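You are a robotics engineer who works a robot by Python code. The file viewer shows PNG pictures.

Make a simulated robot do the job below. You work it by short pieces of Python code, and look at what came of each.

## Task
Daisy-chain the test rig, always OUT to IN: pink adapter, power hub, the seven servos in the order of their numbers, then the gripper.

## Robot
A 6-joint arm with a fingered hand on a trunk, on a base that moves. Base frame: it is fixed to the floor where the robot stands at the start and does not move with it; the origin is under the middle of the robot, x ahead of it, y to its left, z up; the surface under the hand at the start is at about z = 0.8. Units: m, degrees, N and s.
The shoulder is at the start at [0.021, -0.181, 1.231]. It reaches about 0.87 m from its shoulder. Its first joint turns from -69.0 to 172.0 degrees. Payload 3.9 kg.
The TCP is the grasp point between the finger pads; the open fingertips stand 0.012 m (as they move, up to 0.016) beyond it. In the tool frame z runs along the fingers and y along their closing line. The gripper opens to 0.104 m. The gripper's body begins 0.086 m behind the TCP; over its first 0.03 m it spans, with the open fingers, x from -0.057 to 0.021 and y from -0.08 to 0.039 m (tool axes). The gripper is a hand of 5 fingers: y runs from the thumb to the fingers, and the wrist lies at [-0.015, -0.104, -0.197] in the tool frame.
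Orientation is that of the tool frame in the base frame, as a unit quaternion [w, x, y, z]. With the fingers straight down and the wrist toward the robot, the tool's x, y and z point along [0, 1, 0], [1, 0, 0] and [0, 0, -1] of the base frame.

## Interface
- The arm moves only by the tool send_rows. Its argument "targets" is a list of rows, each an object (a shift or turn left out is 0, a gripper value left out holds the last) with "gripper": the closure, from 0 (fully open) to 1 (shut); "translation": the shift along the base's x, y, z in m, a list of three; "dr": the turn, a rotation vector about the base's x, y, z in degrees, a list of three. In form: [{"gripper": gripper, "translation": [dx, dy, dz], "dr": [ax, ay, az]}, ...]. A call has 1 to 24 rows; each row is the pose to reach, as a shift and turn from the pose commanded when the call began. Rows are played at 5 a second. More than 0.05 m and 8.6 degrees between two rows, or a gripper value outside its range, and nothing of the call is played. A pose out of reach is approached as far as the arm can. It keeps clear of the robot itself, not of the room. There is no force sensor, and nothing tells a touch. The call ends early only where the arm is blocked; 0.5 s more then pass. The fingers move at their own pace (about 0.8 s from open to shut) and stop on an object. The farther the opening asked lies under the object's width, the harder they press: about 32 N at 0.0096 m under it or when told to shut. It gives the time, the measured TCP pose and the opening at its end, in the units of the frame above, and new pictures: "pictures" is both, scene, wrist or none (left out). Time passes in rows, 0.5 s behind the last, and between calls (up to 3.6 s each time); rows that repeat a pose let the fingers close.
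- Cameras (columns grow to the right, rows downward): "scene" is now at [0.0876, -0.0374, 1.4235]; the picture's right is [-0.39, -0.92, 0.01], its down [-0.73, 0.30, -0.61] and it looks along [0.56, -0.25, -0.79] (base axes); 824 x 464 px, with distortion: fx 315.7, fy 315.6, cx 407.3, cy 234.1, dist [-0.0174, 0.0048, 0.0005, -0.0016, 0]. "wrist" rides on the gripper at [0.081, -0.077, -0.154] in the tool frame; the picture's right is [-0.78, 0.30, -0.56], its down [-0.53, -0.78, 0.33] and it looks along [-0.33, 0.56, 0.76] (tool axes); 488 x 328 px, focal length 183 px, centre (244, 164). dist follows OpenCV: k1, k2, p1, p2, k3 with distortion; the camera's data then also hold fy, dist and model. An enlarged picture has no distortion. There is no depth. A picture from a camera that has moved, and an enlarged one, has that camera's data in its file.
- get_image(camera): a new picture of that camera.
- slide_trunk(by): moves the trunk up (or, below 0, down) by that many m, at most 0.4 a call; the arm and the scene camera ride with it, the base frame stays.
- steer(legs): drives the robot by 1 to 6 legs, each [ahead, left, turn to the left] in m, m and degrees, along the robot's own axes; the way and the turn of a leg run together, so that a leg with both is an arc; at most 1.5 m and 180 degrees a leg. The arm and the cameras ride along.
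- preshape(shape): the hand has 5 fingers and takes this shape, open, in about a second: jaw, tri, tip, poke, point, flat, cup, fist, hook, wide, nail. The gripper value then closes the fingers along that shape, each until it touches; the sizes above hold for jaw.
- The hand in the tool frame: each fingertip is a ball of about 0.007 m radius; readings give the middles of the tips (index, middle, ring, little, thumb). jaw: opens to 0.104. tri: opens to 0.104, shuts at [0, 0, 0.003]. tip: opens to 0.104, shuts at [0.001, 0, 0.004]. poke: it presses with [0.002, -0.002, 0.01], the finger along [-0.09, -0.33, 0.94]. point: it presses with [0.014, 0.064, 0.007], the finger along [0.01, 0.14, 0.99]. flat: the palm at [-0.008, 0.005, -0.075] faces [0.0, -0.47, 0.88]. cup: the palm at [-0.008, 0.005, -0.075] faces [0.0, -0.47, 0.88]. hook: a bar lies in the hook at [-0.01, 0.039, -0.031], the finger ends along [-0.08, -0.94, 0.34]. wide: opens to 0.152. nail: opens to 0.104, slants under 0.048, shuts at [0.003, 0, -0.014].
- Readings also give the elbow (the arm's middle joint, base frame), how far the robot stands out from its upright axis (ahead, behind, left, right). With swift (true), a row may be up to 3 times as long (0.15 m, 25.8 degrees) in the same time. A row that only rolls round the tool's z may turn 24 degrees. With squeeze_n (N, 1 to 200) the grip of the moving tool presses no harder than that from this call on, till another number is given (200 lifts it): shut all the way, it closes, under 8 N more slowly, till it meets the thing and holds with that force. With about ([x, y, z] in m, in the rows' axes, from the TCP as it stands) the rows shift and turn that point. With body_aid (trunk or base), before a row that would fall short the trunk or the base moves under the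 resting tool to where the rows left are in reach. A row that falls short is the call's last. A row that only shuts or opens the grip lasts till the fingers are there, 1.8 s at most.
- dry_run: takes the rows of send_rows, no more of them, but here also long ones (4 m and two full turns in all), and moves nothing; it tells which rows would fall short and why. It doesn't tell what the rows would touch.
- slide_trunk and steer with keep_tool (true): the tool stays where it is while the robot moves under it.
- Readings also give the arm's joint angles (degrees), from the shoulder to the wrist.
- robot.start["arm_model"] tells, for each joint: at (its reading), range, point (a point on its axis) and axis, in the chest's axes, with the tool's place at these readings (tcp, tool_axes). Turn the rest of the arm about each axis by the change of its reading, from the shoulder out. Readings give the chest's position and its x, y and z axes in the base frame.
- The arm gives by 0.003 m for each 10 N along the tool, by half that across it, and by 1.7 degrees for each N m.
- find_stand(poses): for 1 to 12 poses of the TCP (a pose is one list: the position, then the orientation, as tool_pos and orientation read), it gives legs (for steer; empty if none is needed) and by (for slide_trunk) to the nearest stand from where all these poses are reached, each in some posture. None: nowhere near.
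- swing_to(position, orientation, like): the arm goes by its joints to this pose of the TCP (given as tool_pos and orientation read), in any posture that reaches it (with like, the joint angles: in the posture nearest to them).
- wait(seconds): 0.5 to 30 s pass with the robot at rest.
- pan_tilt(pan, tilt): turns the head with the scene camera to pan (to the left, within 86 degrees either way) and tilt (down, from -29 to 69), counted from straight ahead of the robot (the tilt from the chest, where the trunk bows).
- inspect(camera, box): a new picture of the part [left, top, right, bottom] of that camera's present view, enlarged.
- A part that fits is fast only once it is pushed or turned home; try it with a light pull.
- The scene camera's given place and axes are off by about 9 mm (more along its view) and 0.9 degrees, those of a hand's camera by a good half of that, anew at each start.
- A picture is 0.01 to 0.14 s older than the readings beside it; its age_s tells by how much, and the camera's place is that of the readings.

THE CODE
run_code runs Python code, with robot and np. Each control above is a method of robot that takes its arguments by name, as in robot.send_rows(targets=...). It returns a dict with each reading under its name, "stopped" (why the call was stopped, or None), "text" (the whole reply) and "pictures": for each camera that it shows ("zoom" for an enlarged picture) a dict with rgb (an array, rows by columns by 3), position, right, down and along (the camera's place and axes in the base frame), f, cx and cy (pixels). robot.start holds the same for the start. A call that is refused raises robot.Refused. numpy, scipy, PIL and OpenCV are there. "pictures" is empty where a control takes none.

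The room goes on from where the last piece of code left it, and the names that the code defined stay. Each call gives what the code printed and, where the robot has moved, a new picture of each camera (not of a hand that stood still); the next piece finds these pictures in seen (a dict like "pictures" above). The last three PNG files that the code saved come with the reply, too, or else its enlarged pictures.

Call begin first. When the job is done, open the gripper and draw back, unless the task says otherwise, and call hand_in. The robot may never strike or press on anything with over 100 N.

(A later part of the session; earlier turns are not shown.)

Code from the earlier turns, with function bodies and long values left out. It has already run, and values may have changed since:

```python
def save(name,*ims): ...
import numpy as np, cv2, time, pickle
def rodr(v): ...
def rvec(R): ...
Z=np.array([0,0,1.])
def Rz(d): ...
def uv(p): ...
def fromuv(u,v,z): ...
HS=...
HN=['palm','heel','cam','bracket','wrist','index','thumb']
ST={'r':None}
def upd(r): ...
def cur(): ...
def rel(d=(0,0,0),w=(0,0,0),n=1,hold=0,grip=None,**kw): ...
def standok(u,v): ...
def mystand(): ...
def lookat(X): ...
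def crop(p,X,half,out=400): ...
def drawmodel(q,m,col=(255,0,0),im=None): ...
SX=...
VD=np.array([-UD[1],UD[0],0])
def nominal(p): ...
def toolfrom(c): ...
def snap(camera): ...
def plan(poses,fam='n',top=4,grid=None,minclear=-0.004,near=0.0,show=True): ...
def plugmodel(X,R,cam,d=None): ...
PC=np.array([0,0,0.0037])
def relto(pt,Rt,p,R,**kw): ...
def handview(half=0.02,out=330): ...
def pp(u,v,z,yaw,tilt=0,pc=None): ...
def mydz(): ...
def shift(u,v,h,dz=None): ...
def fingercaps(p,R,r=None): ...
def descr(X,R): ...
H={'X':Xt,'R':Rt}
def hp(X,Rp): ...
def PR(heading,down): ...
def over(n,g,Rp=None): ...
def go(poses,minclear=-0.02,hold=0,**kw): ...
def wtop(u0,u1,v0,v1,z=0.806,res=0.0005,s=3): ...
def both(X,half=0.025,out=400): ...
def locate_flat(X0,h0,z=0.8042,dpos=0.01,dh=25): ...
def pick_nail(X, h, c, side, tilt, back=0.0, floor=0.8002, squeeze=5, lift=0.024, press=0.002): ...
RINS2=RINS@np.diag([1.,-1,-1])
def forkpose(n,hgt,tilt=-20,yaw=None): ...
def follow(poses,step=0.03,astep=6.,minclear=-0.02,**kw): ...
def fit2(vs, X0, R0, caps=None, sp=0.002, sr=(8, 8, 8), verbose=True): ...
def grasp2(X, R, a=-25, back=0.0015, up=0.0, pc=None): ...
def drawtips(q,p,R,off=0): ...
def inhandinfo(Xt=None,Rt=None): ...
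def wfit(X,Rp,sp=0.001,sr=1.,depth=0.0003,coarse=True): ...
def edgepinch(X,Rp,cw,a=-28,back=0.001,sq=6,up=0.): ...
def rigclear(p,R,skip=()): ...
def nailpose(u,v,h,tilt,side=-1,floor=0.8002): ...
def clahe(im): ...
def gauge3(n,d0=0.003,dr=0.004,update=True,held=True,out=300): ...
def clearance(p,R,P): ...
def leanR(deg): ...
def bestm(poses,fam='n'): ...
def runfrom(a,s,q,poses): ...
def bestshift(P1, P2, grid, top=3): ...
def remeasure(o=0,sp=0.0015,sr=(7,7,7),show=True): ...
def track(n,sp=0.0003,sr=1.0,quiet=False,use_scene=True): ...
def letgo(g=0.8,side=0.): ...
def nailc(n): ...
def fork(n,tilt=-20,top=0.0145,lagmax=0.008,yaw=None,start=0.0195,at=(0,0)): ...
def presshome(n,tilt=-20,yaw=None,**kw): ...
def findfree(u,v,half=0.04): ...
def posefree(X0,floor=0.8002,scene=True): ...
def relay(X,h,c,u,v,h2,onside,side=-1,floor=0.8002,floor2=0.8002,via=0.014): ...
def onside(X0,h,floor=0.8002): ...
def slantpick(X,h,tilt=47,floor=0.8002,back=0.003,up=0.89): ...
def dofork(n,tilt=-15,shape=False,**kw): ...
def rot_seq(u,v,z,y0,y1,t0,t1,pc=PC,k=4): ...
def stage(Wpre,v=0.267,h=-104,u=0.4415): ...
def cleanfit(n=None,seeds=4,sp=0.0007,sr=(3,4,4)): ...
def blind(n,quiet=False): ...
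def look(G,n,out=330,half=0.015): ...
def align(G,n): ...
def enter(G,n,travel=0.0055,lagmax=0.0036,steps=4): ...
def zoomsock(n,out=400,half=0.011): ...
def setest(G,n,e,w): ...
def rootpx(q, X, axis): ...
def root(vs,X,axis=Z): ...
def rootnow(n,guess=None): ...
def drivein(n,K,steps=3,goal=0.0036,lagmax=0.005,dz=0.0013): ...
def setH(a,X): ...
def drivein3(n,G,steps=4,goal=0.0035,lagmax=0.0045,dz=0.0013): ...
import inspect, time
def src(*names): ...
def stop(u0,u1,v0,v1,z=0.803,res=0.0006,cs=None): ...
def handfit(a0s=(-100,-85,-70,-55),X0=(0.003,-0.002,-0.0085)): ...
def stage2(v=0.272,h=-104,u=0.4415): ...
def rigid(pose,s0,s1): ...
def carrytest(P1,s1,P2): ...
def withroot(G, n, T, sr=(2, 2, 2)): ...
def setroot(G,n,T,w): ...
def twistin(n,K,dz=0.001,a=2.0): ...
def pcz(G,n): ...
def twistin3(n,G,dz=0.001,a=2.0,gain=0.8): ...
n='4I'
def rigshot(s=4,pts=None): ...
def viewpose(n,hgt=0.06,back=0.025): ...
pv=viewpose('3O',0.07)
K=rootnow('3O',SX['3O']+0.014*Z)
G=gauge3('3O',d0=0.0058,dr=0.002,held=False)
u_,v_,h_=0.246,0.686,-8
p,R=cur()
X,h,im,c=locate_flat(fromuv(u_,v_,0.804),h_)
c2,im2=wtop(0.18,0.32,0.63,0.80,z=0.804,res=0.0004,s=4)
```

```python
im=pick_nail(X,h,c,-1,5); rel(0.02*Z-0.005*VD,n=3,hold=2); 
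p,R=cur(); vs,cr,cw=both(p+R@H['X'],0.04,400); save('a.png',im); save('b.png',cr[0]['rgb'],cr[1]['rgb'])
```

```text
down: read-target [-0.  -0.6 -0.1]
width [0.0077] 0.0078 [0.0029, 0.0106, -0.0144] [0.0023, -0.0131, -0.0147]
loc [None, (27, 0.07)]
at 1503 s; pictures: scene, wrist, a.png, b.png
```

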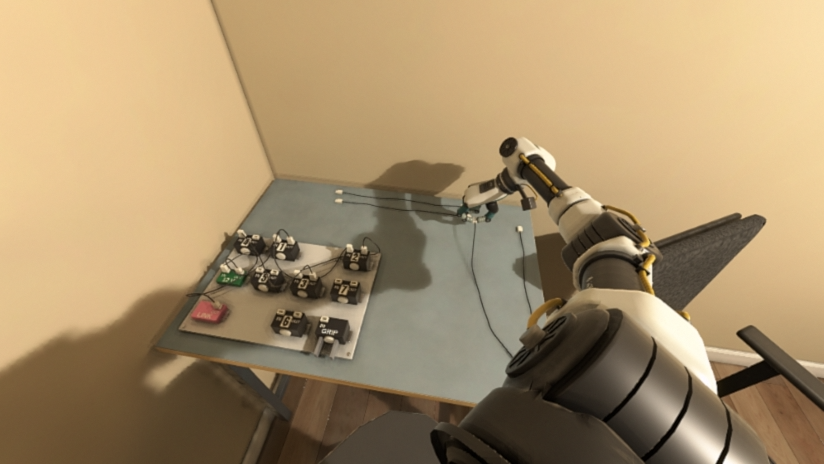

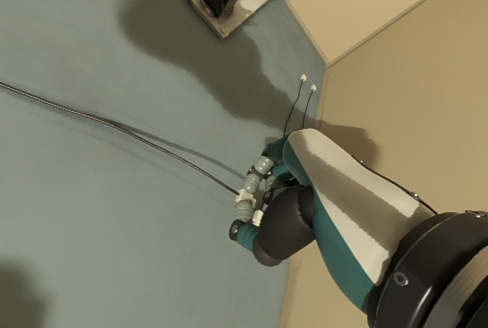

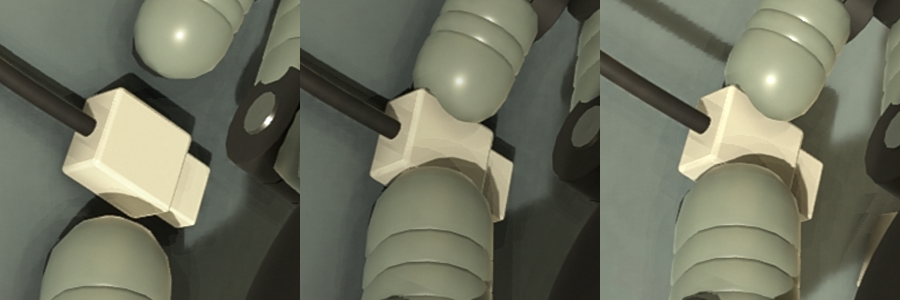

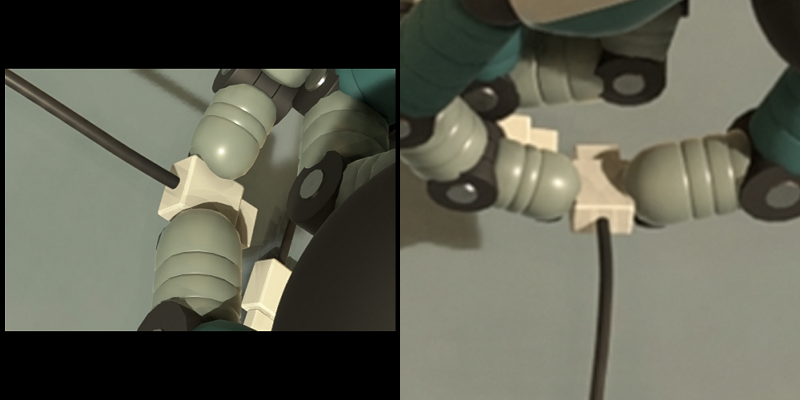

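```python
go([pp(0.25,0.63,0.93,160,25),pp(0.27,0.52,1.09,132,42),pp(0.28,0.42,1.20,110,50),pp(0.22,0.42,1.21,110,50)],tail=[pp(0.14,0.42,1.21,110,50)],m0=11,minclear=0.0,hold=1)
save('a.png',handfit((-115,-100,-85,-70))); lookat(fromuv(0.2,0.42,0.9))
```

```text
route [('move', 0, 1, 99), ('shift', (0.2, -0.04, 10.0, 0.01)), ('move', 1, 9, 12), ('shift', (0.24, -0.28, 30.0, 0.1)), ('move', 9, 20, 21)] end q [50, 1, 0, 77, -44, -86, -23] (0.065, 'wrist-chair')
stand (0.206, -0.043, 10.1) 0.013 tool moved mm [ 0.8  3.  -0.3] J [60.5, 14.2, 0.0, 35.0, 42.6, -80.4, -86.5]
stand (0.235, -0.278, 29.5) 0.099 tool moved mm [ 1.  -2.2 -0.5] J [39.7, 32.0, 0.0, 64.9, 20.3, -57.6, -46.2]
{'n': 59, 'vis': 64, 'inl': 52, 'med': 0.18} [0.76, 0.72, 0.72, 0.26]
in tool [ 2.   0.8 -8.4] a -92.0 yaw 3.3 roll 7.8 | tips in plug frame [-1.3  7.9  6.9] [  0.1 -14.1   4.5] w 0.0078
at 1526 s; pictures: scene, wrist, a.png
```

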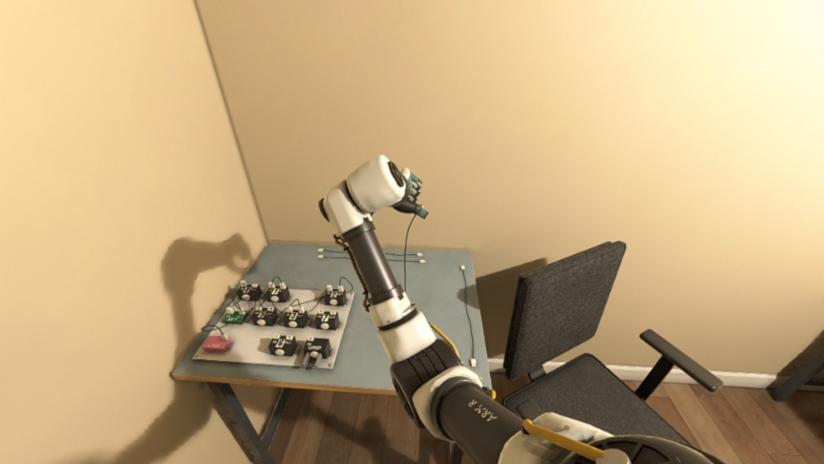

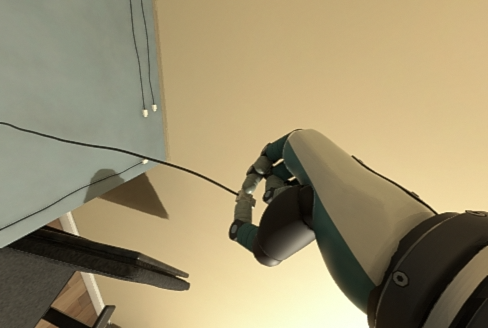

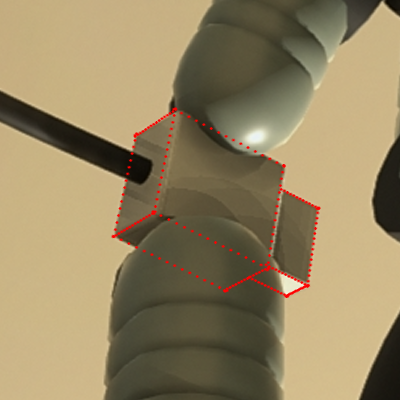

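```python
Hs=dict(H); pt,Rt=hp(fromuv(0.4415,0.272,0.7975),PR(-104,18))
go([pp(0.15,0.43,1.21,110,50),pp(0.14,0.40,1.17,105,50),pp(0.25,0.325,1.08,90,38),pp(0.39,0.285,0.92,80,15)],tail=[(pt+0.03*Z,Rt),(pt,Rt)],m0=10,endm=18)
a=handfit((-115,-100,-85)); aa=np.degrees(np.arctan2(H['R'][0,0],H['R'][2,0])); setH(max(aa,-102) if aa<-102 else aa+3,[0.003,-0.0015,-0.0075]); pt,Rt=hp(fromuv(0.4415,0.272,0.7975),PR(-104,18))
go([(pt+0.03*Z,Rt)],tail=[(pt,Rt)],m0=10,endm=15)
follow([(pt,Rt)],step=0.008,hold=2,minclear=-0.02)
a=handfit((-115,-100,-85)); p,R=cur(); print(descr(p+R@H['X'],R@H['R']))
vs,cr,cw=both(p+R@H['X'],0.05,400); save('a.png',a,cr[0]['rgb'],cr[1]['rgb'])
```

```text
route [('move', 0, 19, 15)] end q [-36, 44, 0, 84, -29, -16, 118] (0.025, 'thumb-table')
{'n': 60, 'vis': 67, 'inl': 57, 'med': 0.15} [0.81, 0.79, 0.78]
in tool [ 2.9  0.4 -8.9] a -92.7 yaw 0.8 roll 4.8 | tips in plug frame [-0.8  7.8  5.8] [ -0.4 -14.2   4.6] w 0.0076
route [('move', 0, 5, 23)] end q [-36, 47, 0, 90, 6, -20, 84] (0.031, 'thumb-table')
{'n': 61, 'vis': 67, 'inl': 58, 'med': 0.11} [0.83, 0.82, 0.82]
in tool [ 3.   0.2 -9.2] a -93.0 yaw 2.2 roll 4.4 | tips in plug frame [-0.4  8.2  5.5] [ -0.6 -13.8   4.5] w 0.0075
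plug uv [443.8 273.9 798.4] heading -101.8 pitchdown 14.5 roll -3.8
loc [None, (27, 0.06)]
at 1534 s; pictures: scene, wrist, a.png
```

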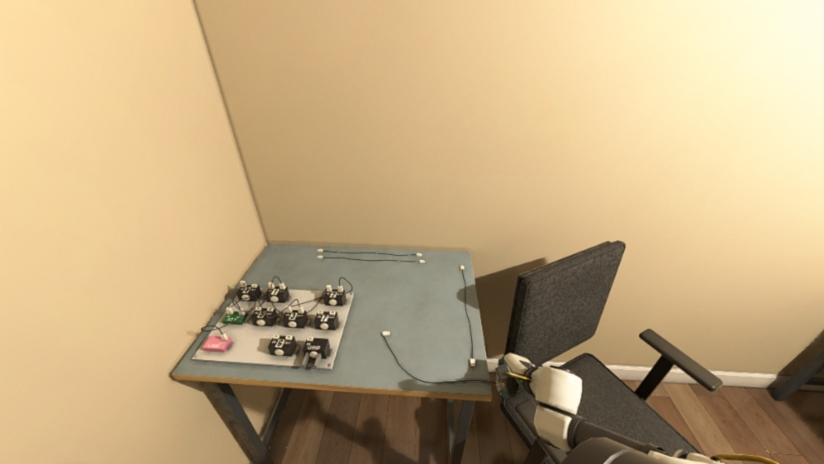

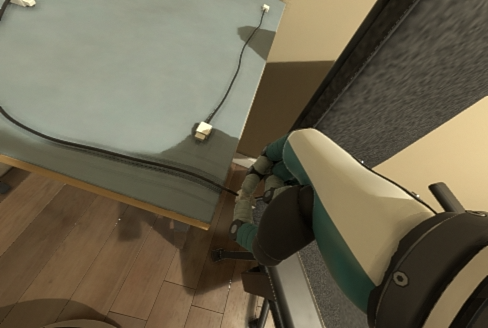

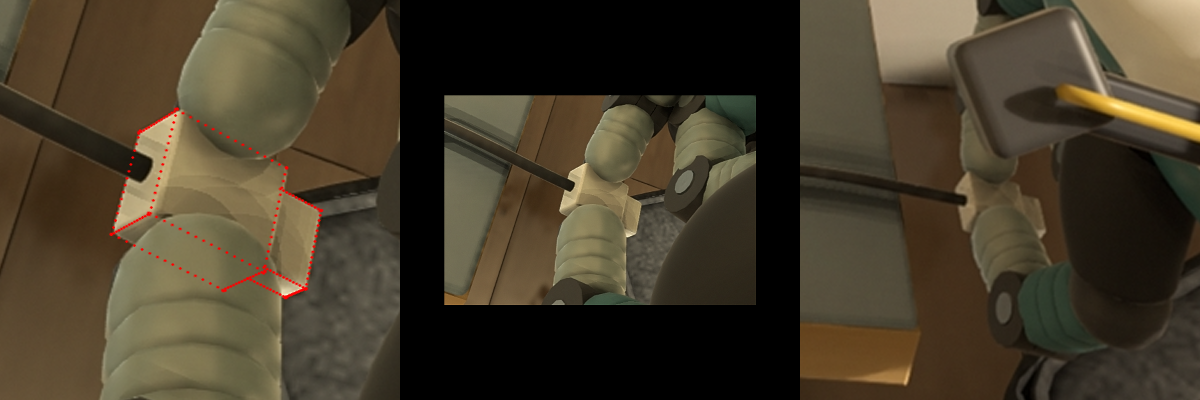

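```python
stage2()
Xe=fromuv(0.4415,0.273,0.795)
vs,cr,cw=both(Xe,0.03,330); X,Rp,off,im=fit2(vs,Xe,PR(-100,20),fingercaps(*toolfrom(cw)),sp=0.0025,sr=(12,10,10)); save('a.png',im,cr[1]['rgb'])
pg,Rg=grasp2(X,Rp,-28,0.0,0); print(uv(pg),rigclear(pg,Rg),mystand(),mydz())
n='4O'; setH(-30,[0.0,0,0.006])
grid=[(u,v,hh,dz) for u in (0.0,0.04,0.08,0.12,0.16) for v in (-0.045,-0.07,-0.10) for hh in (52,58,65,72) for dz in (-0.08,-0.03,0.02,0.07,0.097) if standok(u,v)]
out=plan([over(n,0.08,RINS2),over(n,0.0,RINS2),forkpose(n,0.01,-15)],grid=grid,top=6,minclear=-0.02)
out=plan([over(n,0.08,RINS2),over(n,0.0,RINS2),forkpose(n,0.01,-15)],grid=[g for g in grid if g[3]>0.09],top=4,minclear=-0.02)
```

```text
route [('move', 0, 8, 28)] end q [-9, 21, 0, 83, -31, -72, 44] (0.015, 'thumb-table')
loc [None, (27, 0.08)]
plug uv [440.  277.2 796.6] heading -90.3 pitchdown 17.4 roll -21.8 off [ 0.1 -2.  -0. ] {'n': 143, 'vis': 159, 'inl': 129, 'med': 0.2}
[0.4373 0.2774 0.7991] (0.0066, 'index-table') (0.235, -0.278, 29.5) 0.09900990099009888
feasible 87
   (45, (0.04, -0.04, 72.0, 0.02), [[2, 76, 0, 76, 118, -63, -22], [9, 63, 0, 67, 106, -67, -28], [-5, 67, 0, 84, 95, -49, -19]], (0.022, 'thumb-1I'))
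   (44, (0.0, -0.04, 65.0, -0.03), [[11, 76, 0, 84, 115, -69, -15], [12, 65, 0, 78, 105, -70, -21], [-1, 72, 0, 93, 95, -53, -15]], (0.022, 'thumb-1I'))
   (43, (0.08, -0.04, 72.0, -0.08), [[19, 80, 0, 79, 115, -71, -10], [16, 72, 0, 76, 109, -69, -16], [-1, 83, 0, 91, 105, -48, -11]], (0.022, 'thumb-1I'))
   (42, (0.04, -0.07, 72.0, -0.03), [[8, 81, 0, 72, 122, -69, -22], [12, 69, 0, 66, 110, -71, -27], [-7, 79, 0, 83, 109, -47, -23]], (0.022, 'thumb-1I'))
   (41, (0.0, -0.04, 65.0, 0.02), [[12, 67, 0, 79, 106, -72, -18], [15, 57, 0, 70, 98, -73, -27], [3, 59, 0, 86, 86, -59, -20]], (0.022, 'thumb-1I'))
   (41, (0.08, -0.04, 72.0, -0.03), [[19, 71, 0, 76, 106, -73, -13], [19, 62, 0, 69, 100, -72, -20], [7, 66, 0, 85, 89, -58, -13]], (0.022, 'thumb-1I'))
feasible 5
   (40, (0.0, -0.04, 72.0, 0.1), [[-4, 70, 0, 71, 118, -61, -32], [8, 56, 0, 56, 104, -67, -40], [-7, 59, 0, 76, 94, -48, -31]], (0.022, 'thumb-1I'))
   (34, (0.0, -0.04, 65.0, 0.1), [[16, 55, 0, 68, 95, -75, -27], [24, 46, 0, 49, 88, -75, -41], [9, 47, 0, 71, 78, -61, -32]], (0.022, 'thumb-1I'))
   (30, (0.04, -0.04, 72.0, 0.1), [[10, 61, 0, 66, 103, -69, -27], [21, 50, 0, 46, 93, -72, -41], [5, 52, 0, 69, 84, -55, -31]], (0.022, 'thumb-1I'))
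   (21, (0.0, -0.04, 58.0, 0.1), [[30, 42, 0, 62, 80, -84, -29], [39, 36, 0, 36, 74, -80, -47], [22, 36, 0, 64, 67, -69, -37]], (0.022, 'thumb-1I'))
at 1546 s; pictures: scene, wrist, a.png
```

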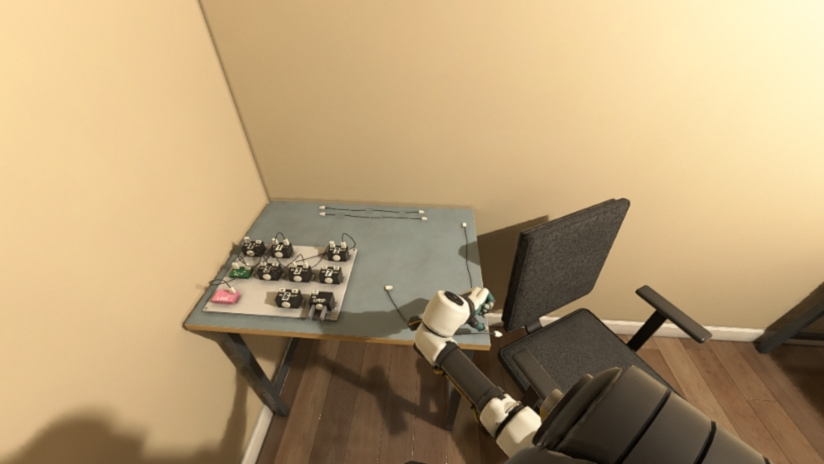

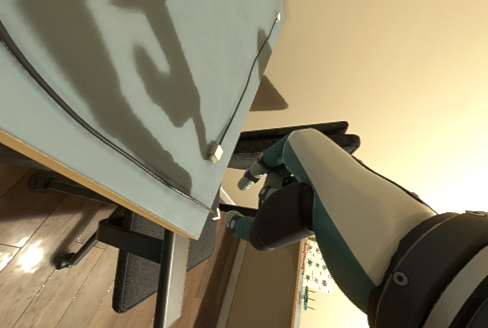

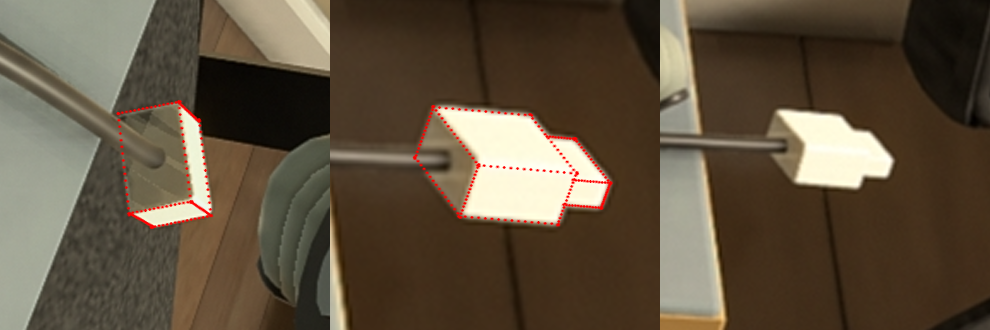

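```python
def seqtest(s0,q0,a0,P1,s1,P2,dz,verbose=True):
    m1,q,a=runfrom(a0,np.array(list(s0)+[dz]),q0,P1); b=rigid(a,s0,s1); m2,q2,_=runfrom(b,np.array(list(s1)+[dz]),q,P2)
    if verbose: print(s0,s1,'m1 %.0f m2 %.0f'%(m1,m2),'tool',np.round(uv(b[0]),3),np.round(q).astype(int),np.round(q2).astype(int))
    return min(m1,m2)
grid=[(u,v,hh,dz) for u in (0.2,0.24,0.28,0.32) for v in (-0.29,-0.25,-0.2,-0.15) for hh in (35,42,48,54,60) for dz in (0.05,0.099) if standok(u,v)]
out=plan([cur(),(pg+0.015*Z,Rg),(pg,Rg),pp(0.40,0.30,0.92,95,35),pp(0.30,0.44,1.19,105,30)],grid=grid,top=12,minclear=-0.01)
```

```text
feasible 21
   (31, (0.24, -0.29, 35.0, 0.1), [[-9, 25, 0, 90, -26, -83, 43], [-12, 30, 0, 89, -10, -77, 15], [-11, 29, 0, 86, -12, -75, 15], [-23, 45, 0, 109, -9, -77, 42], [-24, 116, 0, 106, 54, -56, 57]], (0.007, 'index-table'))
   (24, (0.28, -0.25, 42.0, 0.1), [[-17, 24, 0, 99, -26, -90, 50], [-22, 30, 0, 98, -11, -84, 25], [-21, 29, 0, 95, -12, -81, 25], [-34, 46, 0, 118, -11, -84, 54], [-1, 86, 0, 116, 40, -88, 43]], (0.007, 'index-table'))
   (24, (0.24, -0.29, 35.0, 0.05), [[-10, 30, 0, 101, -21, -91, 42], [-15, 37, 0, 100, -4, -85, 17], [-14, 35, 0, 97, -6, -83, 16], [-34, 66, 0, 119, 3, -81, 60], [-15, 117, 0, 106, 61, -60, 50]], (0.007, 'index-table'))
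   (22, (0.32, -0.29, 48.0, 0.1), [[-14, 29, 0, 93, -20, -92, 54], [-19, 35, 0, 93, -5, -84, 29], [-18, 33, 0, 90, -7, -82, 28], [-34, 53, 0, 113, -4, -85, 61], [1, 85, 0, 107, 39, -87, 40]], (0.007, 'index-table'))
   (21, (0.28, -0.25, 35.0, 0.05), [[-9, 19, 0, 104, -31, -94, 37], [-13, 27, 0, 105, -14, -91, 13], [-13, 25, 0, 102, -15, -88, 13], [-20, 40, 0, 122, -12, -91, 36], [-16, 124, 0, 114, 62, -61, 60]], (0.007, 'index-table'))
   (18, (0.32, -0.29, 42.0, 0.05), [[-6, 26, 0, 99, -24, -97, 43], [-12, 33, 0, 100, -7, -92, 19], [-11, 31, 0, 97, -9, -89, 19], [-22, 49, 0, 118, -4, -92, 47], [-16, 119, 0, 106, 62, -63, 56]], (0.007, 'index-table'))
   (16, (0.32, -0.29, 35.0, 0.1), [[2, 14, 0, 83, -36, -84, 39], [-1, 19, 0, 84, -21, -81, 10], [0, 18, 0, 80, -22, -78, 11], [-7, 25, 0, 103, -22, -81, 25], [44, 27, 0, 88, -8, -99, -8]], (0.007, 'index-table'))
   (16, (0.28, -0.29, 42.0, 0.1), [[-12, 27, 0, 93, -23, -88, 50], [-17, 33, 0, 92, -8, -81, 23], [-15, 31, 0, 89, -9, -79, 22], [-30, 50, 0, 112, -6, -81, 53], [24, 57, 0, 102, 18, -99, 13]], (0.007, 'index-table'))
   (15, (0.32, -0.25, 42.0, 0.05), [[-11, 22, 0, 105, -29, -99, 43], [-17, 30, 0, 106, -11, -95, 21], [-16, 28, 0, 104, -13, -92, 20], [-25, 45, 0, 124, -10, -95, 46], [-10, 114, 0, 115, 58, -73, 58]], (0.007, 'index-table'))
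   (15, (0.28, -0.29, 35.0, 0.1), [[-3, 19, 0, 87, -31, -84, 41], [-6, 25, 0, 87, -16, -80, 12], [-6, 23, 0, 83, -17, -77, 12], [-14, 34, 0, 107, -15, -80, 32], [39, 35, 0, 94, 0, -100, -5]], (0.007, 'index-table'))
   (15, (0.28, -0.2, 35.0, 0.05), [[-14, 13, 0, 111, -37, -95, 36], [-19, 22, 0, 112, -19, -92, 13], [-19, 21, 0, 109, -20, -90, 14], [-25, 32, 0, 129, -20, -93, 33], [-9, 118, 0, 125, 58, -71, 63]], (0.007, 'index-table'))
   (13, (0.32, -0.29, 42.0, 0.1), [[-6, 22, 0, 89, -28, -89, 46], [-10, 27, 0, 89, -13, -83, 19], [-9, 26, 0, 86, -14, -81, 19], [-19, 38, 0, 109, -13, -84, 40], [34, 43, 0, 96, 4, -102, 3]], (0.007, 'index-table'))
at 1546 s; pictures: none, as the robot has not moved
```

```python
shift(0.315,-0.285,47,0.099); lookat(fromuv(0.2,0.35,0.8))
vs,cr,cw=both(X,0.03,330); X,Rp,off,im=fit2(vs,X,Rp,fingercaps(*toolfrom(cw)),sp=0.003,sr=(3,3,3)); save('a.png',im,cr[1]['rgb'])
pg,Rg=grasp2(X,Rp,-28,0.0,0)
s0=mystand(); q0=np.array(ST['r']['joint angles'],float)
for A in [(0.38,0.46,1.19,105,30),(0.38,0.46,1.19,115,30),(0.36,0.46,1.19,120,30),(0.36,0.46,1.19,110,40)]:
    P1=[(pg,Rg),pp(0.41,0.30,0.91,97,35),pp(0.27,0.39,1.16,A[3],A[4]),pp(*A)]
    for s1 in [(0.04,-0.045,66),(0.04,-0.045,70)]:
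        P2=[pp(-0.12,0.68,1.15,A[3]+22,25),pp(-0.22,0.60,1.05,155,0),pp(-0.29,0.53,0.95,169,-22),over(n,0.0,RINS2)]
        seqtest(s0,q0,cur(),P1,s1,P2,mydz())
```

```text
stand (0.312, -0.285, 47.5) 0.099 tool moved mm [2.7 0.6 1.2] J [-14.3, 28.5, 0.0, 95.2, -21.4, -93.1, 54.0]
loc [None, (27, 0.08)]
plug uv [440.3 277.2 794.8] heading -90.5 pitchdown 17.4 roll -22.0 off [ 0.3 -0.9  0. ] {'n': 142, 'vis': 160, 'inl': 129, 'med': 0.2}
(0.312, -0.285, 47.5) (0.04, -0.045, 66) m1 -1 m2 -1 tool [-0.125  0.69   1.179] [  21   59    0  109   31 -115   23] [-66 135   0  38 164 -59 -67]
(0.312, -0.285, 47.5) (0.04, -0.045, 70) m1 -1 m2 -1 tool [-0.176  0.676  1.179] [  21   59    0  109   31 -115   23] [ 26  47   0  43  89 -74 -43]
(0.312, -0.285, 47.5) (0.04, -0.045, 66) m1 -1 m2 -1 tool [-0.126  0.691  1.179] [-11 103   0 116  65 -74  46] [ 36  41   0  34  80 -77 -46]
(0.312, -0.285, 47.5) (0.04, -0.045, 70) m1 -1 m2 -1 tool [-0.177  0.677  1.179] [-11 103   0 116  65 -74  46] [ 26  47   0  43  89 -74 -43]
(0.312, -0.285, 47.5) (0.04, -0.045, 66) m1 -1 m2 -1 tool [-0.146  0.685  1.179] [  27   56    0  111   38 -115   10] [ 36  41   0  34  80 -77 -46]
(0.312, -0.285, 47.5) (0.04, -0.045, 70) m1 -1 m2 -1 tool [-0.196  0.67   1.179] [  27   56    0  111   38 -115   10] [ 26  47   0  43  89 -74 -43]
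(0.312, -0.285, 47.5) (0.04, -0.045, 66) m1 -1 m2 -1 tool [-0.143  0.685  1.181] [   8   67    0  110   25 -101   23] [ 36  41   0  34  80 -77 -46]
(0.312, -0.285, 47.5) (0.04, -0.045, 70) m1 -1 m2 -1 tool [-0.194  0.671  1.181] [   8   67    0  110   25 -101   23] [ 26  47   0  43  89 -74 -43]
at 1550 s; pictures: scene, wrist, a.png
```

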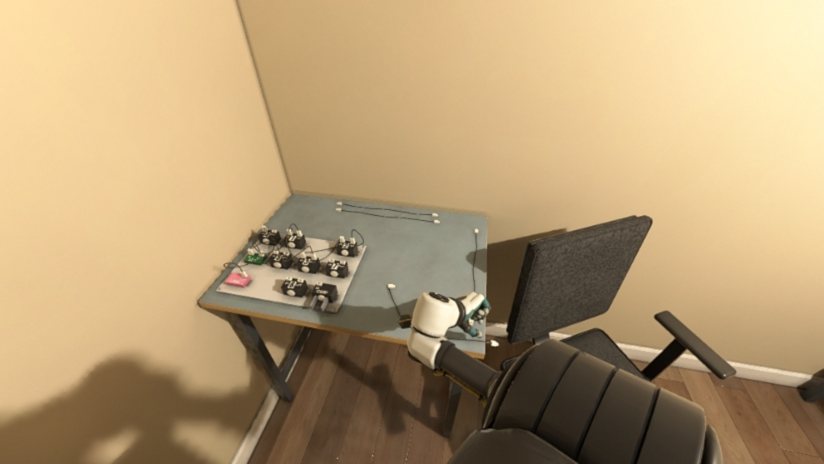

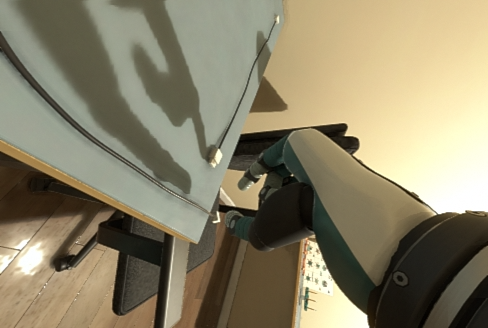

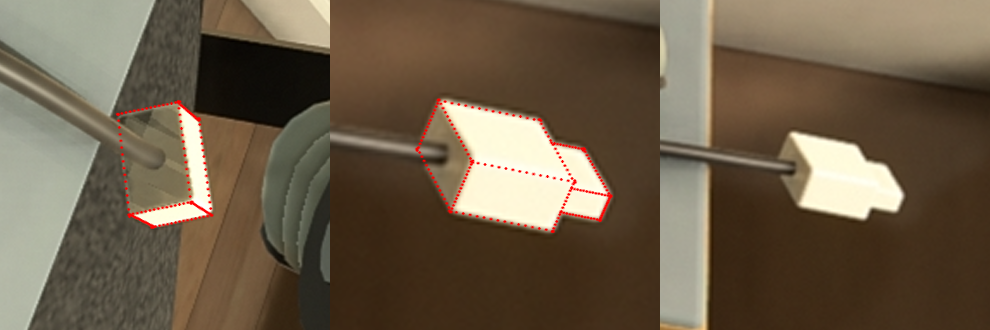

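```python
t0=time.time(); rng=np.random.default_rng(0); res=[]
S0=np.array(list(s0)+[mydz()])
m0_,qa,aa=runfrom(cur(),S0,q0,[(pg,Rg),pp(0.41,0.30,0.91,97,35)]); print(m0_)
for k in range(150):
    A=(rng.uniform(0.24,0.36),rng.uniform(0.44,0.49),rng.uniform(1.17,1.2),rng.uniform(95,140),rng.uniform(25,42))
    m1,q,a=runfrom(aa,S0,qa,[pp(0.30,0.38,1.08,(A[3]+97)/2,A[4]),pp(*A)])
    res.append((m1,A,q))
    if time.time()-t0>25: break
res.sort(key=lambda x:-x[0]); print(len(res))
for r_ in res[:14]: print(round(r_[0]),np.round(r_[1],2),np.round(r_[2]))
```

```text
25.03368606027111
150
11 [ 0.26  0.47  1.19 99.   41.69] [  37.   40.    0.   86.  -15. -100.   -0.]
11 [ 0.31  0.47  1.2  97.94 39.19] [  29.   52.    0.   92.    1. -102.    7.]
10 [ 0.32  0.45  1.17 95.74 38.83] [  22.   54.    0.   96.    3. -104.   15.]
10 [  0.31   0.49   1.18 102.42  39.91] [ 27.  53.   0.  90.   3. -96.   6.]
9 [  0.28   0.49   1.18 103.22  39.96] [ 33.  46.   0.  86.  -4. -95.   1.]
8 [  0.24   0.45   1.2  102.32  39.48] [  38.   38.    0.   90.  -13. -103.   -2.]
8 [  0.3    0.46   1.19 102.79  39.48] [  27.   53.    0.   96.    4. -101.    7.]
8 [  0.26   0.48   1.18 103.58  39.67] [ 36.  41.   0.  86.  -9. -97.  -1.]
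7 [ 0.31  0.44  1.19 95.72 37.89] [  23.   55.    0.  100.    5. -108.   15.]
6 [ 0.3   0.46  1.2  96.82 37.44] [  30.   51.    0.   93.    1. -104.    9.]
4 [  0.25   0.45   1.19 112.74  41.86] [ 30.  44.   0.  97.  -3. -98.  -4.]
1 [  0.29   0.49   1.18 103.22  38.3 ] [-27. 113.   0.  98.  52. -66.  57.]
1 [  0.33   0.48   1.2  100.17  37.39] [-11.  98.   0. 102.  44. -80.  47.]
1 [  0.29   0.48   1.18 101.47  37.73] [-28. 114.   0. 100.  52. -68.  61.]
at 1550 s; pictures: none, as the robot has not moved
```

```python
t0=time.time(); res=[]
m0_,qa,aa=runfrom(cur(),S0,q0,[(pg,Rg),pp(0.41,0.30,0.91,95,45)]); print(m0_)
for k in range(100):
    A=(rng.uniform(0.30,0.38),rng.uniform(0.45,0.49),rng.uniform(1.17,1.2),rng.uniform(90,125),rng.uniform(45,60))
    m1,q,a=runfrom(aa,S0,qa,[pp(0.29,0.40,1.10,(A[3]+95)/2,A[4]),pp(*A)])
    res.append((m1,A,q,a))
    if time.time()-t0>15: break
res.sort(key=lambda x:-x[0]); print(len(res))
for r_ in res[:8]:
    for s1 in [(0.04,-0.045,66),(0.05,-0.045,70)]:
        b=rigid(r_[3],s0,s1); m2,q2,_=runfrom(b,np.array(list(s1)+[mydz()]),r_[2],[pp(-0.16,0.67,1.13,r_[1][3]+25,r_[1][4]-8),pp(-0.24,0.60,1.02,150,10),pp(-0.29,0.53,0.94,169,-22),over(n,0.0,RINS2)])
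        print(round(r_[0]),np.round(r_[1],2),np.round(r_[2]),s1,np.round(uv(b[0]),2),round(m2),np.round(q2))
```

```text
25.03368606027111
100
19 [  0.3    0.47   1.17 120.54  59.4 ] [  8.  59.   0. 102.  -2. -84.   1.] (0.04, -0.045, 66) [-0.2   0.68  1.17] -1 [-66. 128.   0.  60.  64.  59.  73.]
19 [  0.3    0.47   1.17 120.54  59.4 ] [  8.  59.   0. 102.  -2. -84.   1.] (0.05, -0.045, 70) [-0.24  0.66  1.17] -1 [ 30.  46.   0.  38.  86. -75. -44.]
18 [  0.3    0.46   1.19 114.04  59.72] [ 16.  53.   0. 103.  -9. -93.  -4.] (0.04, -0.045, 66) [-0.2   0.67  1.19] -1 [ 36.  41.   0.  34.  80. -77. -46.]
18 [  0.3    0.46   1.19 114.04  59.72] [ 16.  53.   0. 103.  -9. -93.  -4.] (0.05, -0.045, 70) [-0.23  0.65  1.19] -1 [ 30.  46.   0.  38.  86. -75. -44.]
18 [  0.33   0.48   1.2  114.56  58.6 ] [  8.  66.   0. 102.   3. -89.   6.] (0.04, -0.045, 66) [-0.18  0.69  1.19] -1 [ 36.  41.   0.  34.  80. -77. -46.]
18 [  0.33   0.48   1.2  114.56  58.6 ] [  8.  66.   0. 102.   3. -89.   6.] (0.05, -0.045, 70) [-0.22  0.68  1.19] -1 [ 30.  46.   0.  38.  86. -75. -44.]
17 [  0.3    0.47   1.18 114.58  57.27] [ 14.  54.   0.  99.  -5. -89.  -1.] (0.04, -0.045, 66) [-0.2   0.68  1.17] -1 [ 36.  41.   0.  34.  80. -77. -46.]
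17 [  0.3    0.47   1.18 114.58  57.27] [ 14.  54.   0.  99.  -5. -89.  -1.] (0.05, -0.045, 70) [-0.24  0.66  1.17] -1 [ 30.  46.   0.  38.  86. -75. -44.]
17 [  0.3    0.49   1.18 111.58  59.04] [ 22.  48.   0.  92. -14. -88.  -7.] (0.04, -0.045, 66) [-0.21  0.69  1.17] -1 [ 36.  41.   0.  34.  80. -77. -46.]
17 [  0.3    0.49   1.18 111.58  59.04] [ 22.  48.   0.  92. -14. -88.  -7.] (0.05, -0.045, 70) [-0.25  0.67  1.17] -1 [ 30.  46.   0.  38.  86. -75. -44.]
17 [  0.3    0.46   1.18 113.82  55.59] [ 14.  54.   0. 102.  -5. -93.   0.] (0.04, -0.045, 66) [-0.2   0.67  1.17] -1 [ 36.  41.   0.  34.  80. -77. -46.]
17 [  0.3    0.46   1.18 113.82  55.59] [ 14.  54.   0. 102.  -5. -93.   0.] (0.05, -0.045, 70) [-0.24  0.65  1.17] -1 [ 30.  46.   0.  38.  86. -75. -44.]
16 [  0.35   0.48   1.18 108.25  58.59] [  7.  64.   0.  98.   0. -90.   9.] (0.04, -0.045, 66) [-0.16  0.71  1.17] -1 [ 36.  41.   0.  34.  80. -77. -46.]
16 [  0.35   0.48   1.18 108.25  58.59] [  7.  64.   0.  98.   0. -90.   9.] (0.05, -0.045, 70) [-0.2   0.69  1.17] -1 [ 30.  46.   0.  38.  86. -75. -44.]
16 [  0.33   0.46   1.18 105.37  59.93] [ 16.  52.   0.  98. -12. -96.  -0.] (0.04, -0.045, 66) [-0.17  0.68  1.18] -1 [ 36.  41.   0.  34.  80. -77. -46.]
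16 [  0.33   0.46   1.18 105.37  59.93] [ 16.  52.   0.  98. -12. -96.  -0.] (0.05, -0.045, 70) [-0.21  0.66  1.18] -1 [ 30.  46.   0.  38.  86. -75. -44.]
at 1550 s; pictures: none, as the robot has not moved
```

```python
A=(0.33,0.475,1.19,114,58); P1=[pp(0.41,0.30,0.91,95,45),pp(0.29,0.40,1.10,105,58),pp(*A)]
m1,q1,a1=runfrom(cur(),S0,q0,[(pg,Rg)]+P1); print(m1,q1)
t0=time.time(); res=[]
while time.time()-t0<30:
    s1=[(0.04,-0.045,64),(0.04,-0.045,67),(0.02,-0.045,62)][rng.integers(3)]; b=rigid(a1,s0,s1)
    W1=(rng.uniform(-0.2,-0.14),rng.uniform(0.64,0.68),rng.uniform(1.10,1.14),rng.uniform(130,170),rng.uniform(25,55))
    W2=(rng.uniform(-0.3,-0.23),rng.uniform(0.56,0.61),rng.uniform(0.98,1.04),rng.uniform(150,180),rng.uniform(-5,25))
    W3=(-0.30,0.53,0.93,169,rng.uniform(-25,-5))
    m2,q2,_=runfrom(b,np.array(list(s1)+[mydz()]),q1,[pp(*W1),pp(*W2),pp(*W3),over(n,0.02,RINS2)]); res.append((m2,s1,W1,W2,W3,q2,uv(b[0])))
res.sort(key=lambda x:-x[0]); print(len(res))
for r_ in res[:8]: print(round(r_[0]),r_[1],*[np.round(x,2) for x in r_[2:]])
```

```text
16.174237539269686 [  4.8248  67.212    0.     102.8054   4.5774 -88.5744   9.3222]
213
22 (0.04, -0.045, 64) [ -0.2    0.66   1.13 137.57  52.69] [ -0.28   0.59   1.02 166.45  12.48] [ -0.3    0.53   0.93 169.   -22.93] [ 35.7   40.73   0.    41.14  78.48 -78.53 -41.4 ] [-0.15  0.7   1.18]
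21 (0.04, -0.045, 64) [ -0.2    0.65   1.14 132.4   52.54] [ -0.28   0.56   1.02 176.89   5.99] [ -0.3    0.53   0.93 169.   -18.07] [ 35.7   40.73   0.    41.14  78.48 -78.53 -41.4 ] [-0.15  0.7   1.18]
17 (0.04, -0.045, 64) [ -0.2    0.66   1.13 132.81  34.58] [ -0.27   0.6    1.02 162.14  22.66] [ -0.3    0.53   0.93 169.   -11.26] [ 35.7   40.73   0.    41.14  78.48 -78.53 -41.4 ] [-0.15  0.7   1.18]
16 (0.04, -0.045, 64) [ -0.19   0.68   1.11 141.84  54.51] [ -0.3    0.6    0.99 165.57  23.75] [ -0.3    0.53   0.93 169.   -22.62] [ 35.7   40.73   0.    41.14  78.48 -78.53 -41.4 ] [-0.15  0.7   1.18]
14 (0.04, -0.045, 64) [ -0.16   0.67   1.12 130.65  53.98] [ -0.3    0.59   1.01 157.86  21.7 ] [ -0.3    0.53   0.93 169.   -18.14] [ 35.7   40.73   0.    41.14  78.48 -78.53 -41.4 ] [-0.15  0.7   1.18]
9 (0.04, -0.045, 64) [ -0.2    0.67   1.14 140.29  46.05] [ -0.26   0.59   1.01 165.76  12.72] [ -0.3    0.53   0.93 169.   -22.86] [ 35.7   40.73   0.    41.14  78.48 -78.53 -41.4 ] [-0.15  0.7   1.18]
4 (0.02, -0.045, 62) [ -0.18   0.65   1.12 139.11  51.13] [ -0.27   0.58   0.98 156.71  13.11] [ -0.3    0.53   0.93 169.   -24.04] [ 33.09  40.62   0.    45.63  79.24 -79.22 -40.05] [-0.14  0.71  1.18]
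0 (0.04, -0.045, 64) [ -0.17   0.66   1.1  133.28  42.61] [ -0.3    0.6    1.   157.88  23.53] [ -0.3    0.53   0.93 169.   -24.55] [ 35.7   40.73   0.    41.14  78.48 -78.53 -41.4 ] [-0.15  0.7   1.18]
at 1550 s; pictures: none, as the robot has not moved
```

```python
def drive2(stands):
    x,y,h0=ST['r']['robot x, y, heading']; P=np.array([x,y,0.]); legs=[]
    for u,v,hh in stands:
        assert standok(u,v); d=fromuv(u,v,0)-P; dh=hh-h0; a=np.radians(dh); l=Rz(-h0-dh/2)@d
        if abs(a)>1e-3: l=l*(a/2)/np.sin(a/2)
        legs.append([float(l[0]),float(l[1]),float(dh)]); P=fromuv(u,v,0); h0=hh
    r=upd(robot.steer(legs=legs))
    if r['stopped']: print('STOPPED',r['stopped'])
    return r
a=edgepinch(X,Rp,cw,-28,back=-0.0003,sq=5.5); save('a.png',a,handview(0.025,330)); inhandinfo()
```

```text
err [ 2.6  0.8 11.9] [-0.7 -2.2 -0.6] 35 72
STOPPED stopped in row 2: the arm was blocked; the commanded pose is now the measured one
err [-0.6  1.5 12.7] [-1.6 -3.8 -1.3] 42 71
err [-0.6  1.3 10.4] [-1.7 -5.3 -1.3] 47 76
STOPPED stopped in row 2: the arm was blocked; the commanded pose is now the measured one
err [ 0.2  3.1 12.1] [-2.1 -7.6 -2. ] 40 71
width 0.0002 0.0002 [0.0016, 0.0033, 0.0038] [-0.0003, -0.0027, 0.0031]
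in tool [10.7 -5.   8.3] a -26.0 yaw 0.4 roll 7.9 | tips in plug frame [-0.   6.8 11.2] [ 0.2  0.6 12.4] w 0.0002
at 1560 s; pictures: scene, wrist, a.png
```

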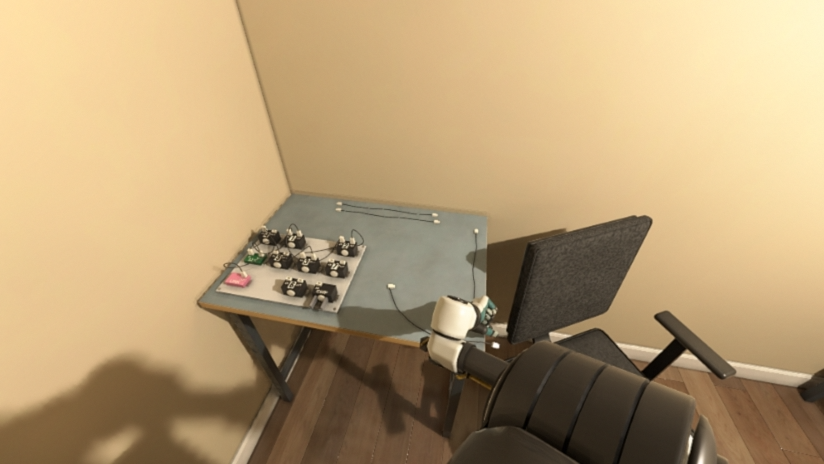

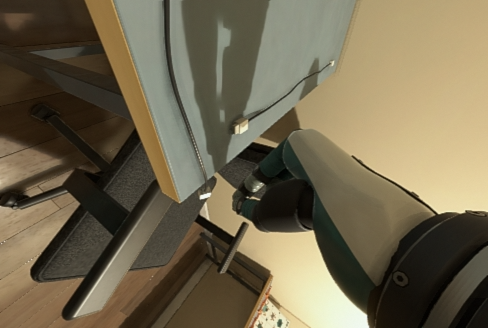

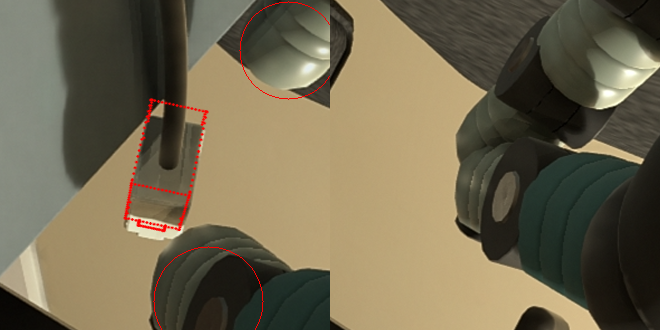

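```python
rel(grip=0.76,hold=3)
follow([pp(0.405,0.287,0.84,85,35,PC)],hold=2)
vs,cr,cw=both(X,0.03,330); X,Rp,off,im=fit2(vs,X,Rp,fingercaps(*toolfrom(cw)),sp=0.003,sr=(5,5,5)); save('a.png',im,cr[1]['rgb'])
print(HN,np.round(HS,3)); src('wfit','fingercaps')
```

```text
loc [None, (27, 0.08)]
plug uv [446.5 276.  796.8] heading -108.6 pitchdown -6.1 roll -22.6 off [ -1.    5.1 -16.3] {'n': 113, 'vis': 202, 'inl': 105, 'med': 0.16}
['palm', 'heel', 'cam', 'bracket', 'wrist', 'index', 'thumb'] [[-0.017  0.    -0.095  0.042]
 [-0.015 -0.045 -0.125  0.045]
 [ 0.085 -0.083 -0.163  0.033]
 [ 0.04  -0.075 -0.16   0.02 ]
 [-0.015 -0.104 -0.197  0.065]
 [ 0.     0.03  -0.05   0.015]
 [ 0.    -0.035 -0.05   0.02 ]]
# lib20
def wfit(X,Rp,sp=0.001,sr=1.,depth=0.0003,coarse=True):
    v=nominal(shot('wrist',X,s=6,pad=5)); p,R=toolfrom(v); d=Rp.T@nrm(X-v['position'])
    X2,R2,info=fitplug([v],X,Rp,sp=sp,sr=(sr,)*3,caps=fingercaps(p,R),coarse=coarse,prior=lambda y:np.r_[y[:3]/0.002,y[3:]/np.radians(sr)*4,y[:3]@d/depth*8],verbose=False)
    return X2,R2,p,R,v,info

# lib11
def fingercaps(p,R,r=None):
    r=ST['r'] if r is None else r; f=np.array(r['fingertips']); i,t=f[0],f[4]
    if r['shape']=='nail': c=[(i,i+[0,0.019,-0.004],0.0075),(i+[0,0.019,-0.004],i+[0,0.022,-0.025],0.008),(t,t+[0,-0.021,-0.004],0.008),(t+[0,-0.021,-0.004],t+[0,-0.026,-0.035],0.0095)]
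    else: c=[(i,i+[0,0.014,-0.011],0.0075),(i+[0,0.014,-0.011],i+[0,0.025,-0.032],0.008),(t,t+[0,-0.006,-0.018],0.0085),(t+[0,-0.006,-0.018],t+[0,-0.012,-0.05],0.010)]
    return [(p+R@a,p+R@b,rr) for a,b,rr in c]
at 1564 s; pictures: scene, wrist, a.png
```

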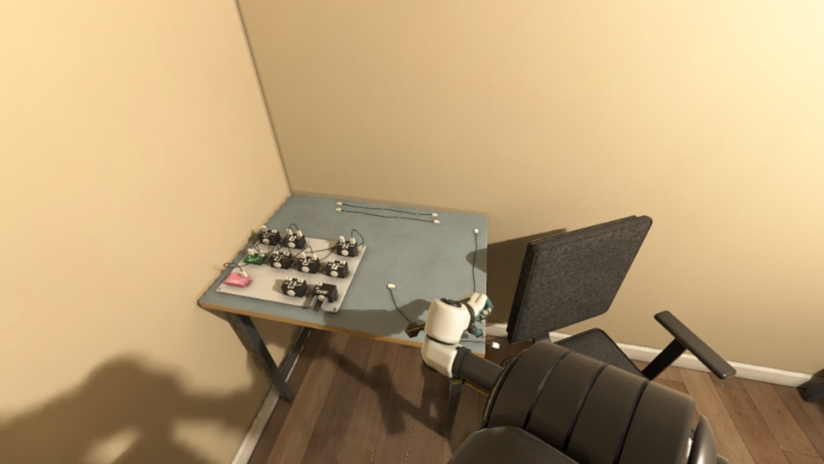

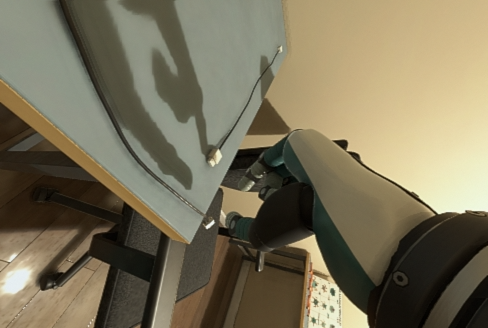

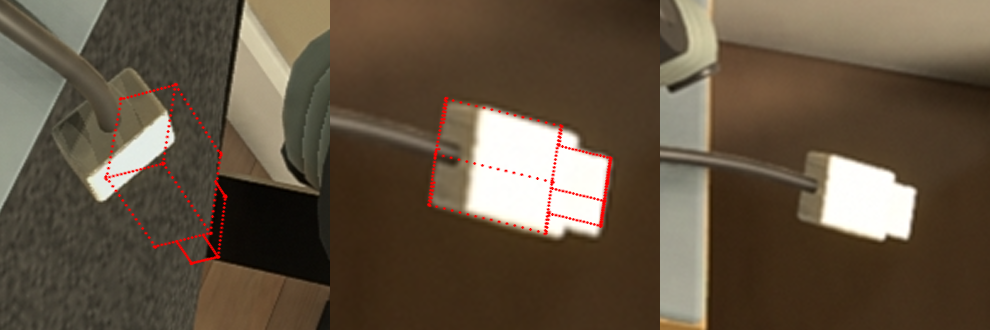

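```python
def fitedge(Xe,vs,cw,h0=-100,pd=20,rolls=(-30,0,25,50)):
    caps=fingercaps(*toolfrom(cw)); out=[]
    for ro in rolls:
        X_,R_,off,im=fit2(vs,Xe,PR(h0,pd)@rodr([np.radians(ro),0,0]),caps,sp=0.003,sr=(12,10,10)); out.append((X_,R_,off,im))
    return out
o=fitedge(fromuv(0.4435,0.275,0.793),vs,cw,-100,22); save('a.png',np.concatenate([x[3] for x in o[:2]],1)); save('b.png',np.concatenate([x[3] for x in o[2:]],1))
```

```text
plug uv [442.1 276.7 791.1] heading -91.8 pitchdown 23.1 roll 30.0 off [ 2.5 -2.5  0.1] {'n': 148, 'vis': 163, 'inl': 126, 'med': 0.22}
plug uv [442.1 276.7 791.1] heading -91.8 pitchdown 23.1 roll 30.0 off [ 2.5 -2.5  0.1] {'n': 148, 'vis': 163, 'inl': 126, 'med': 0.22}
plug uv [442.1 276.7 791.1] heading -91.8 pitchdown 23.1 roll 30.0 off [ 2.5 -2.5  0.1] {'n': 148, 'vis': 163, 'inl': 126, 'med': 0.22}
plug uv [442.1 276.7 791.1] heading -91.8 pitchdown 23.1 roll 30.0 off [ 2.5 -2.5  0.1] {'n': 148, 'vis': 163, 'inl': 126, 'med': 0.22}
at 1564 s; pictures: a.png, b.png
```

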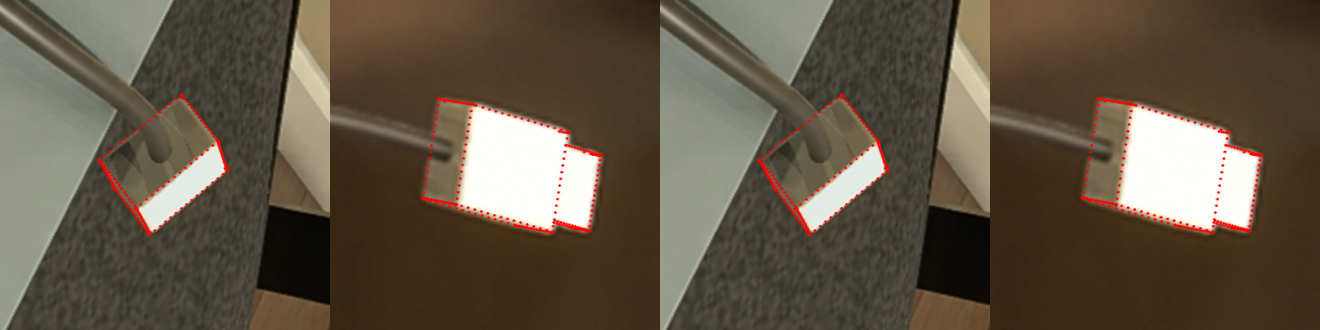

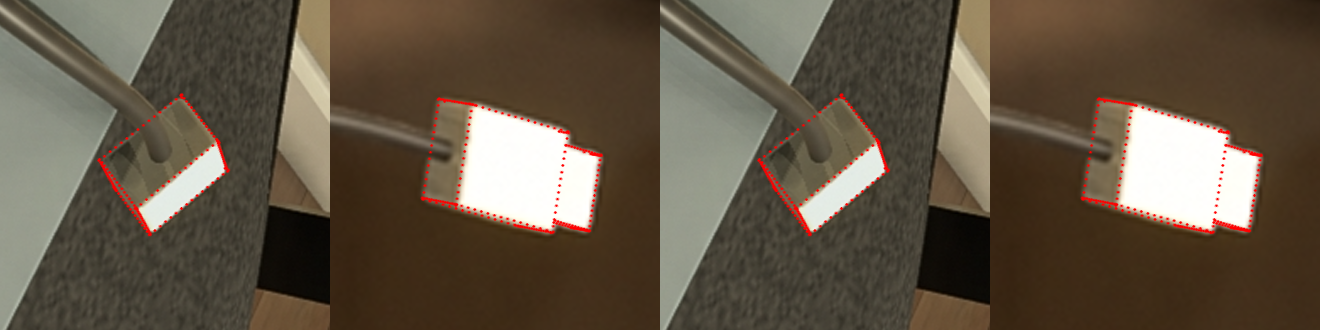

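```python
X,Rp,off,_=o[0]
open('lib44.py','w').write('''
def edgepinch(X,Rp,cw,a=-28,back=0.001,sq=6,up=0.,close=True,lift=0.03):
    pg,Rg=grasp2(X,Rp,a,back,up); p,R=toolfrom(cw); r=relto(pg+0.016*Rp[:,2],Rg,p,R,step=0.012,hold=1,grip=0.76)
    def chk(e,R,lim):
        w=np.degrees(np.linalg.norm(rvec(R@Rg.T)))
        if ST['r']['stopped'] or np.linalg.norm(e)>lim or w>1.6:
            rel(0.025*Z,n=3); raise RuntimeError('contact? %s %.1f'%(np.round(e*1000,1),w))
    X,_,p,R,v,info=wfit(X,Rp); pg,Rg=grasp2(X,Rp,a,back,up); chk(p-pg-0.016*Rp[:,2],R,0.006)
    relto(pg+0.007*Rp[:,2],Rg,p,R,step=0.006,hold=0); p,R=toolfrom(nominal(snap('wrist'))); chk(p-pg-0.007*Rp[:,2],R,0.004)
    relto(pg,Rg,p,R,step=0.006,hold=1)
    for k in range(4):
        X2,_,p,R,v,info=wfit(X,Rp,sp=0.0007); pg,Rg=grasp2(X2,Rp,a,back,up); e=Rp.T@(p-pg); print('err',np.round(e*1000,1),np.round(np.degrees(rvec(R@Rg.T)),1),info['inl'],info['vis']); chk(e,R,0.0035)
        if k==3 or (abs(e[2])<0.0005 and np.abs(e).max()<0.001): break
        rel(pg-p,hold=1)
    q=crop(v,X2,0.022,330); a_=drawmodel(q,plugmodel(X2,Rp,q['position']),im=drawtips(q,p,R))
    H['X']=R.T@(X2-p); H['R']=R.T@Rp
    if not close: return a_
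    r=rel(grip=1.0,hold=4,squeeze_n=sq); w=r['grip_width']
    if lift: r=rel(lift*Z,n=4,hold=2)
    print('width',w,r['grip_width'],r['fingertips'][0],r['fingertips'][4])
    return a_
''')
exec(open('lib44.py').read())
for a_ in (-28,-45,-60,-70):
    pg,Rg=grasp2(X,Rp,a_,0.0,0); print(a_,rigclear(pg,Rg),clearance(pg,Rg,np.array([[0,0,3.]]*6)),runfrom(cur(),S0,np.array(ST['r']['joint angles'],float),[(pg,Rg)])[:2])
```

```text
-28 (-0.0037, 'thumb-table') (-0.004, 'thumb-table') (np.float64(32.340608501221425), array([-20.0738,  19.2715,   0.    ,  75.8023, -57.0243, -78.5625,  90.6598]))
-45 (0.0043, 'thumb-table') (0.004, 'thumb-table') (np.float64(34.58761733400273), array([-31.0876,  24.4146,   0.    ,  84.7464, -54.0434, -66.9965, 104.5103]))
-60 (0.0123, 'thumb-table') (0.01, 'thumb-table') (np.float64(26.258786158752443), array([-39.7412,  30.209 ,   0.    ,  86.3575, -57.466 , -55.5224, 124.335 ]))
-70 (0.0183, 'thumb-table') (0.016, 'thumb-table') (np.float64(21.796923483381583), array([-44.2031,  34.2798,   0.    ,  83.9861, -65.1879, -48.5256, 142.7793]))
at 1564 s; pictures: none, as the robot has not moved
```

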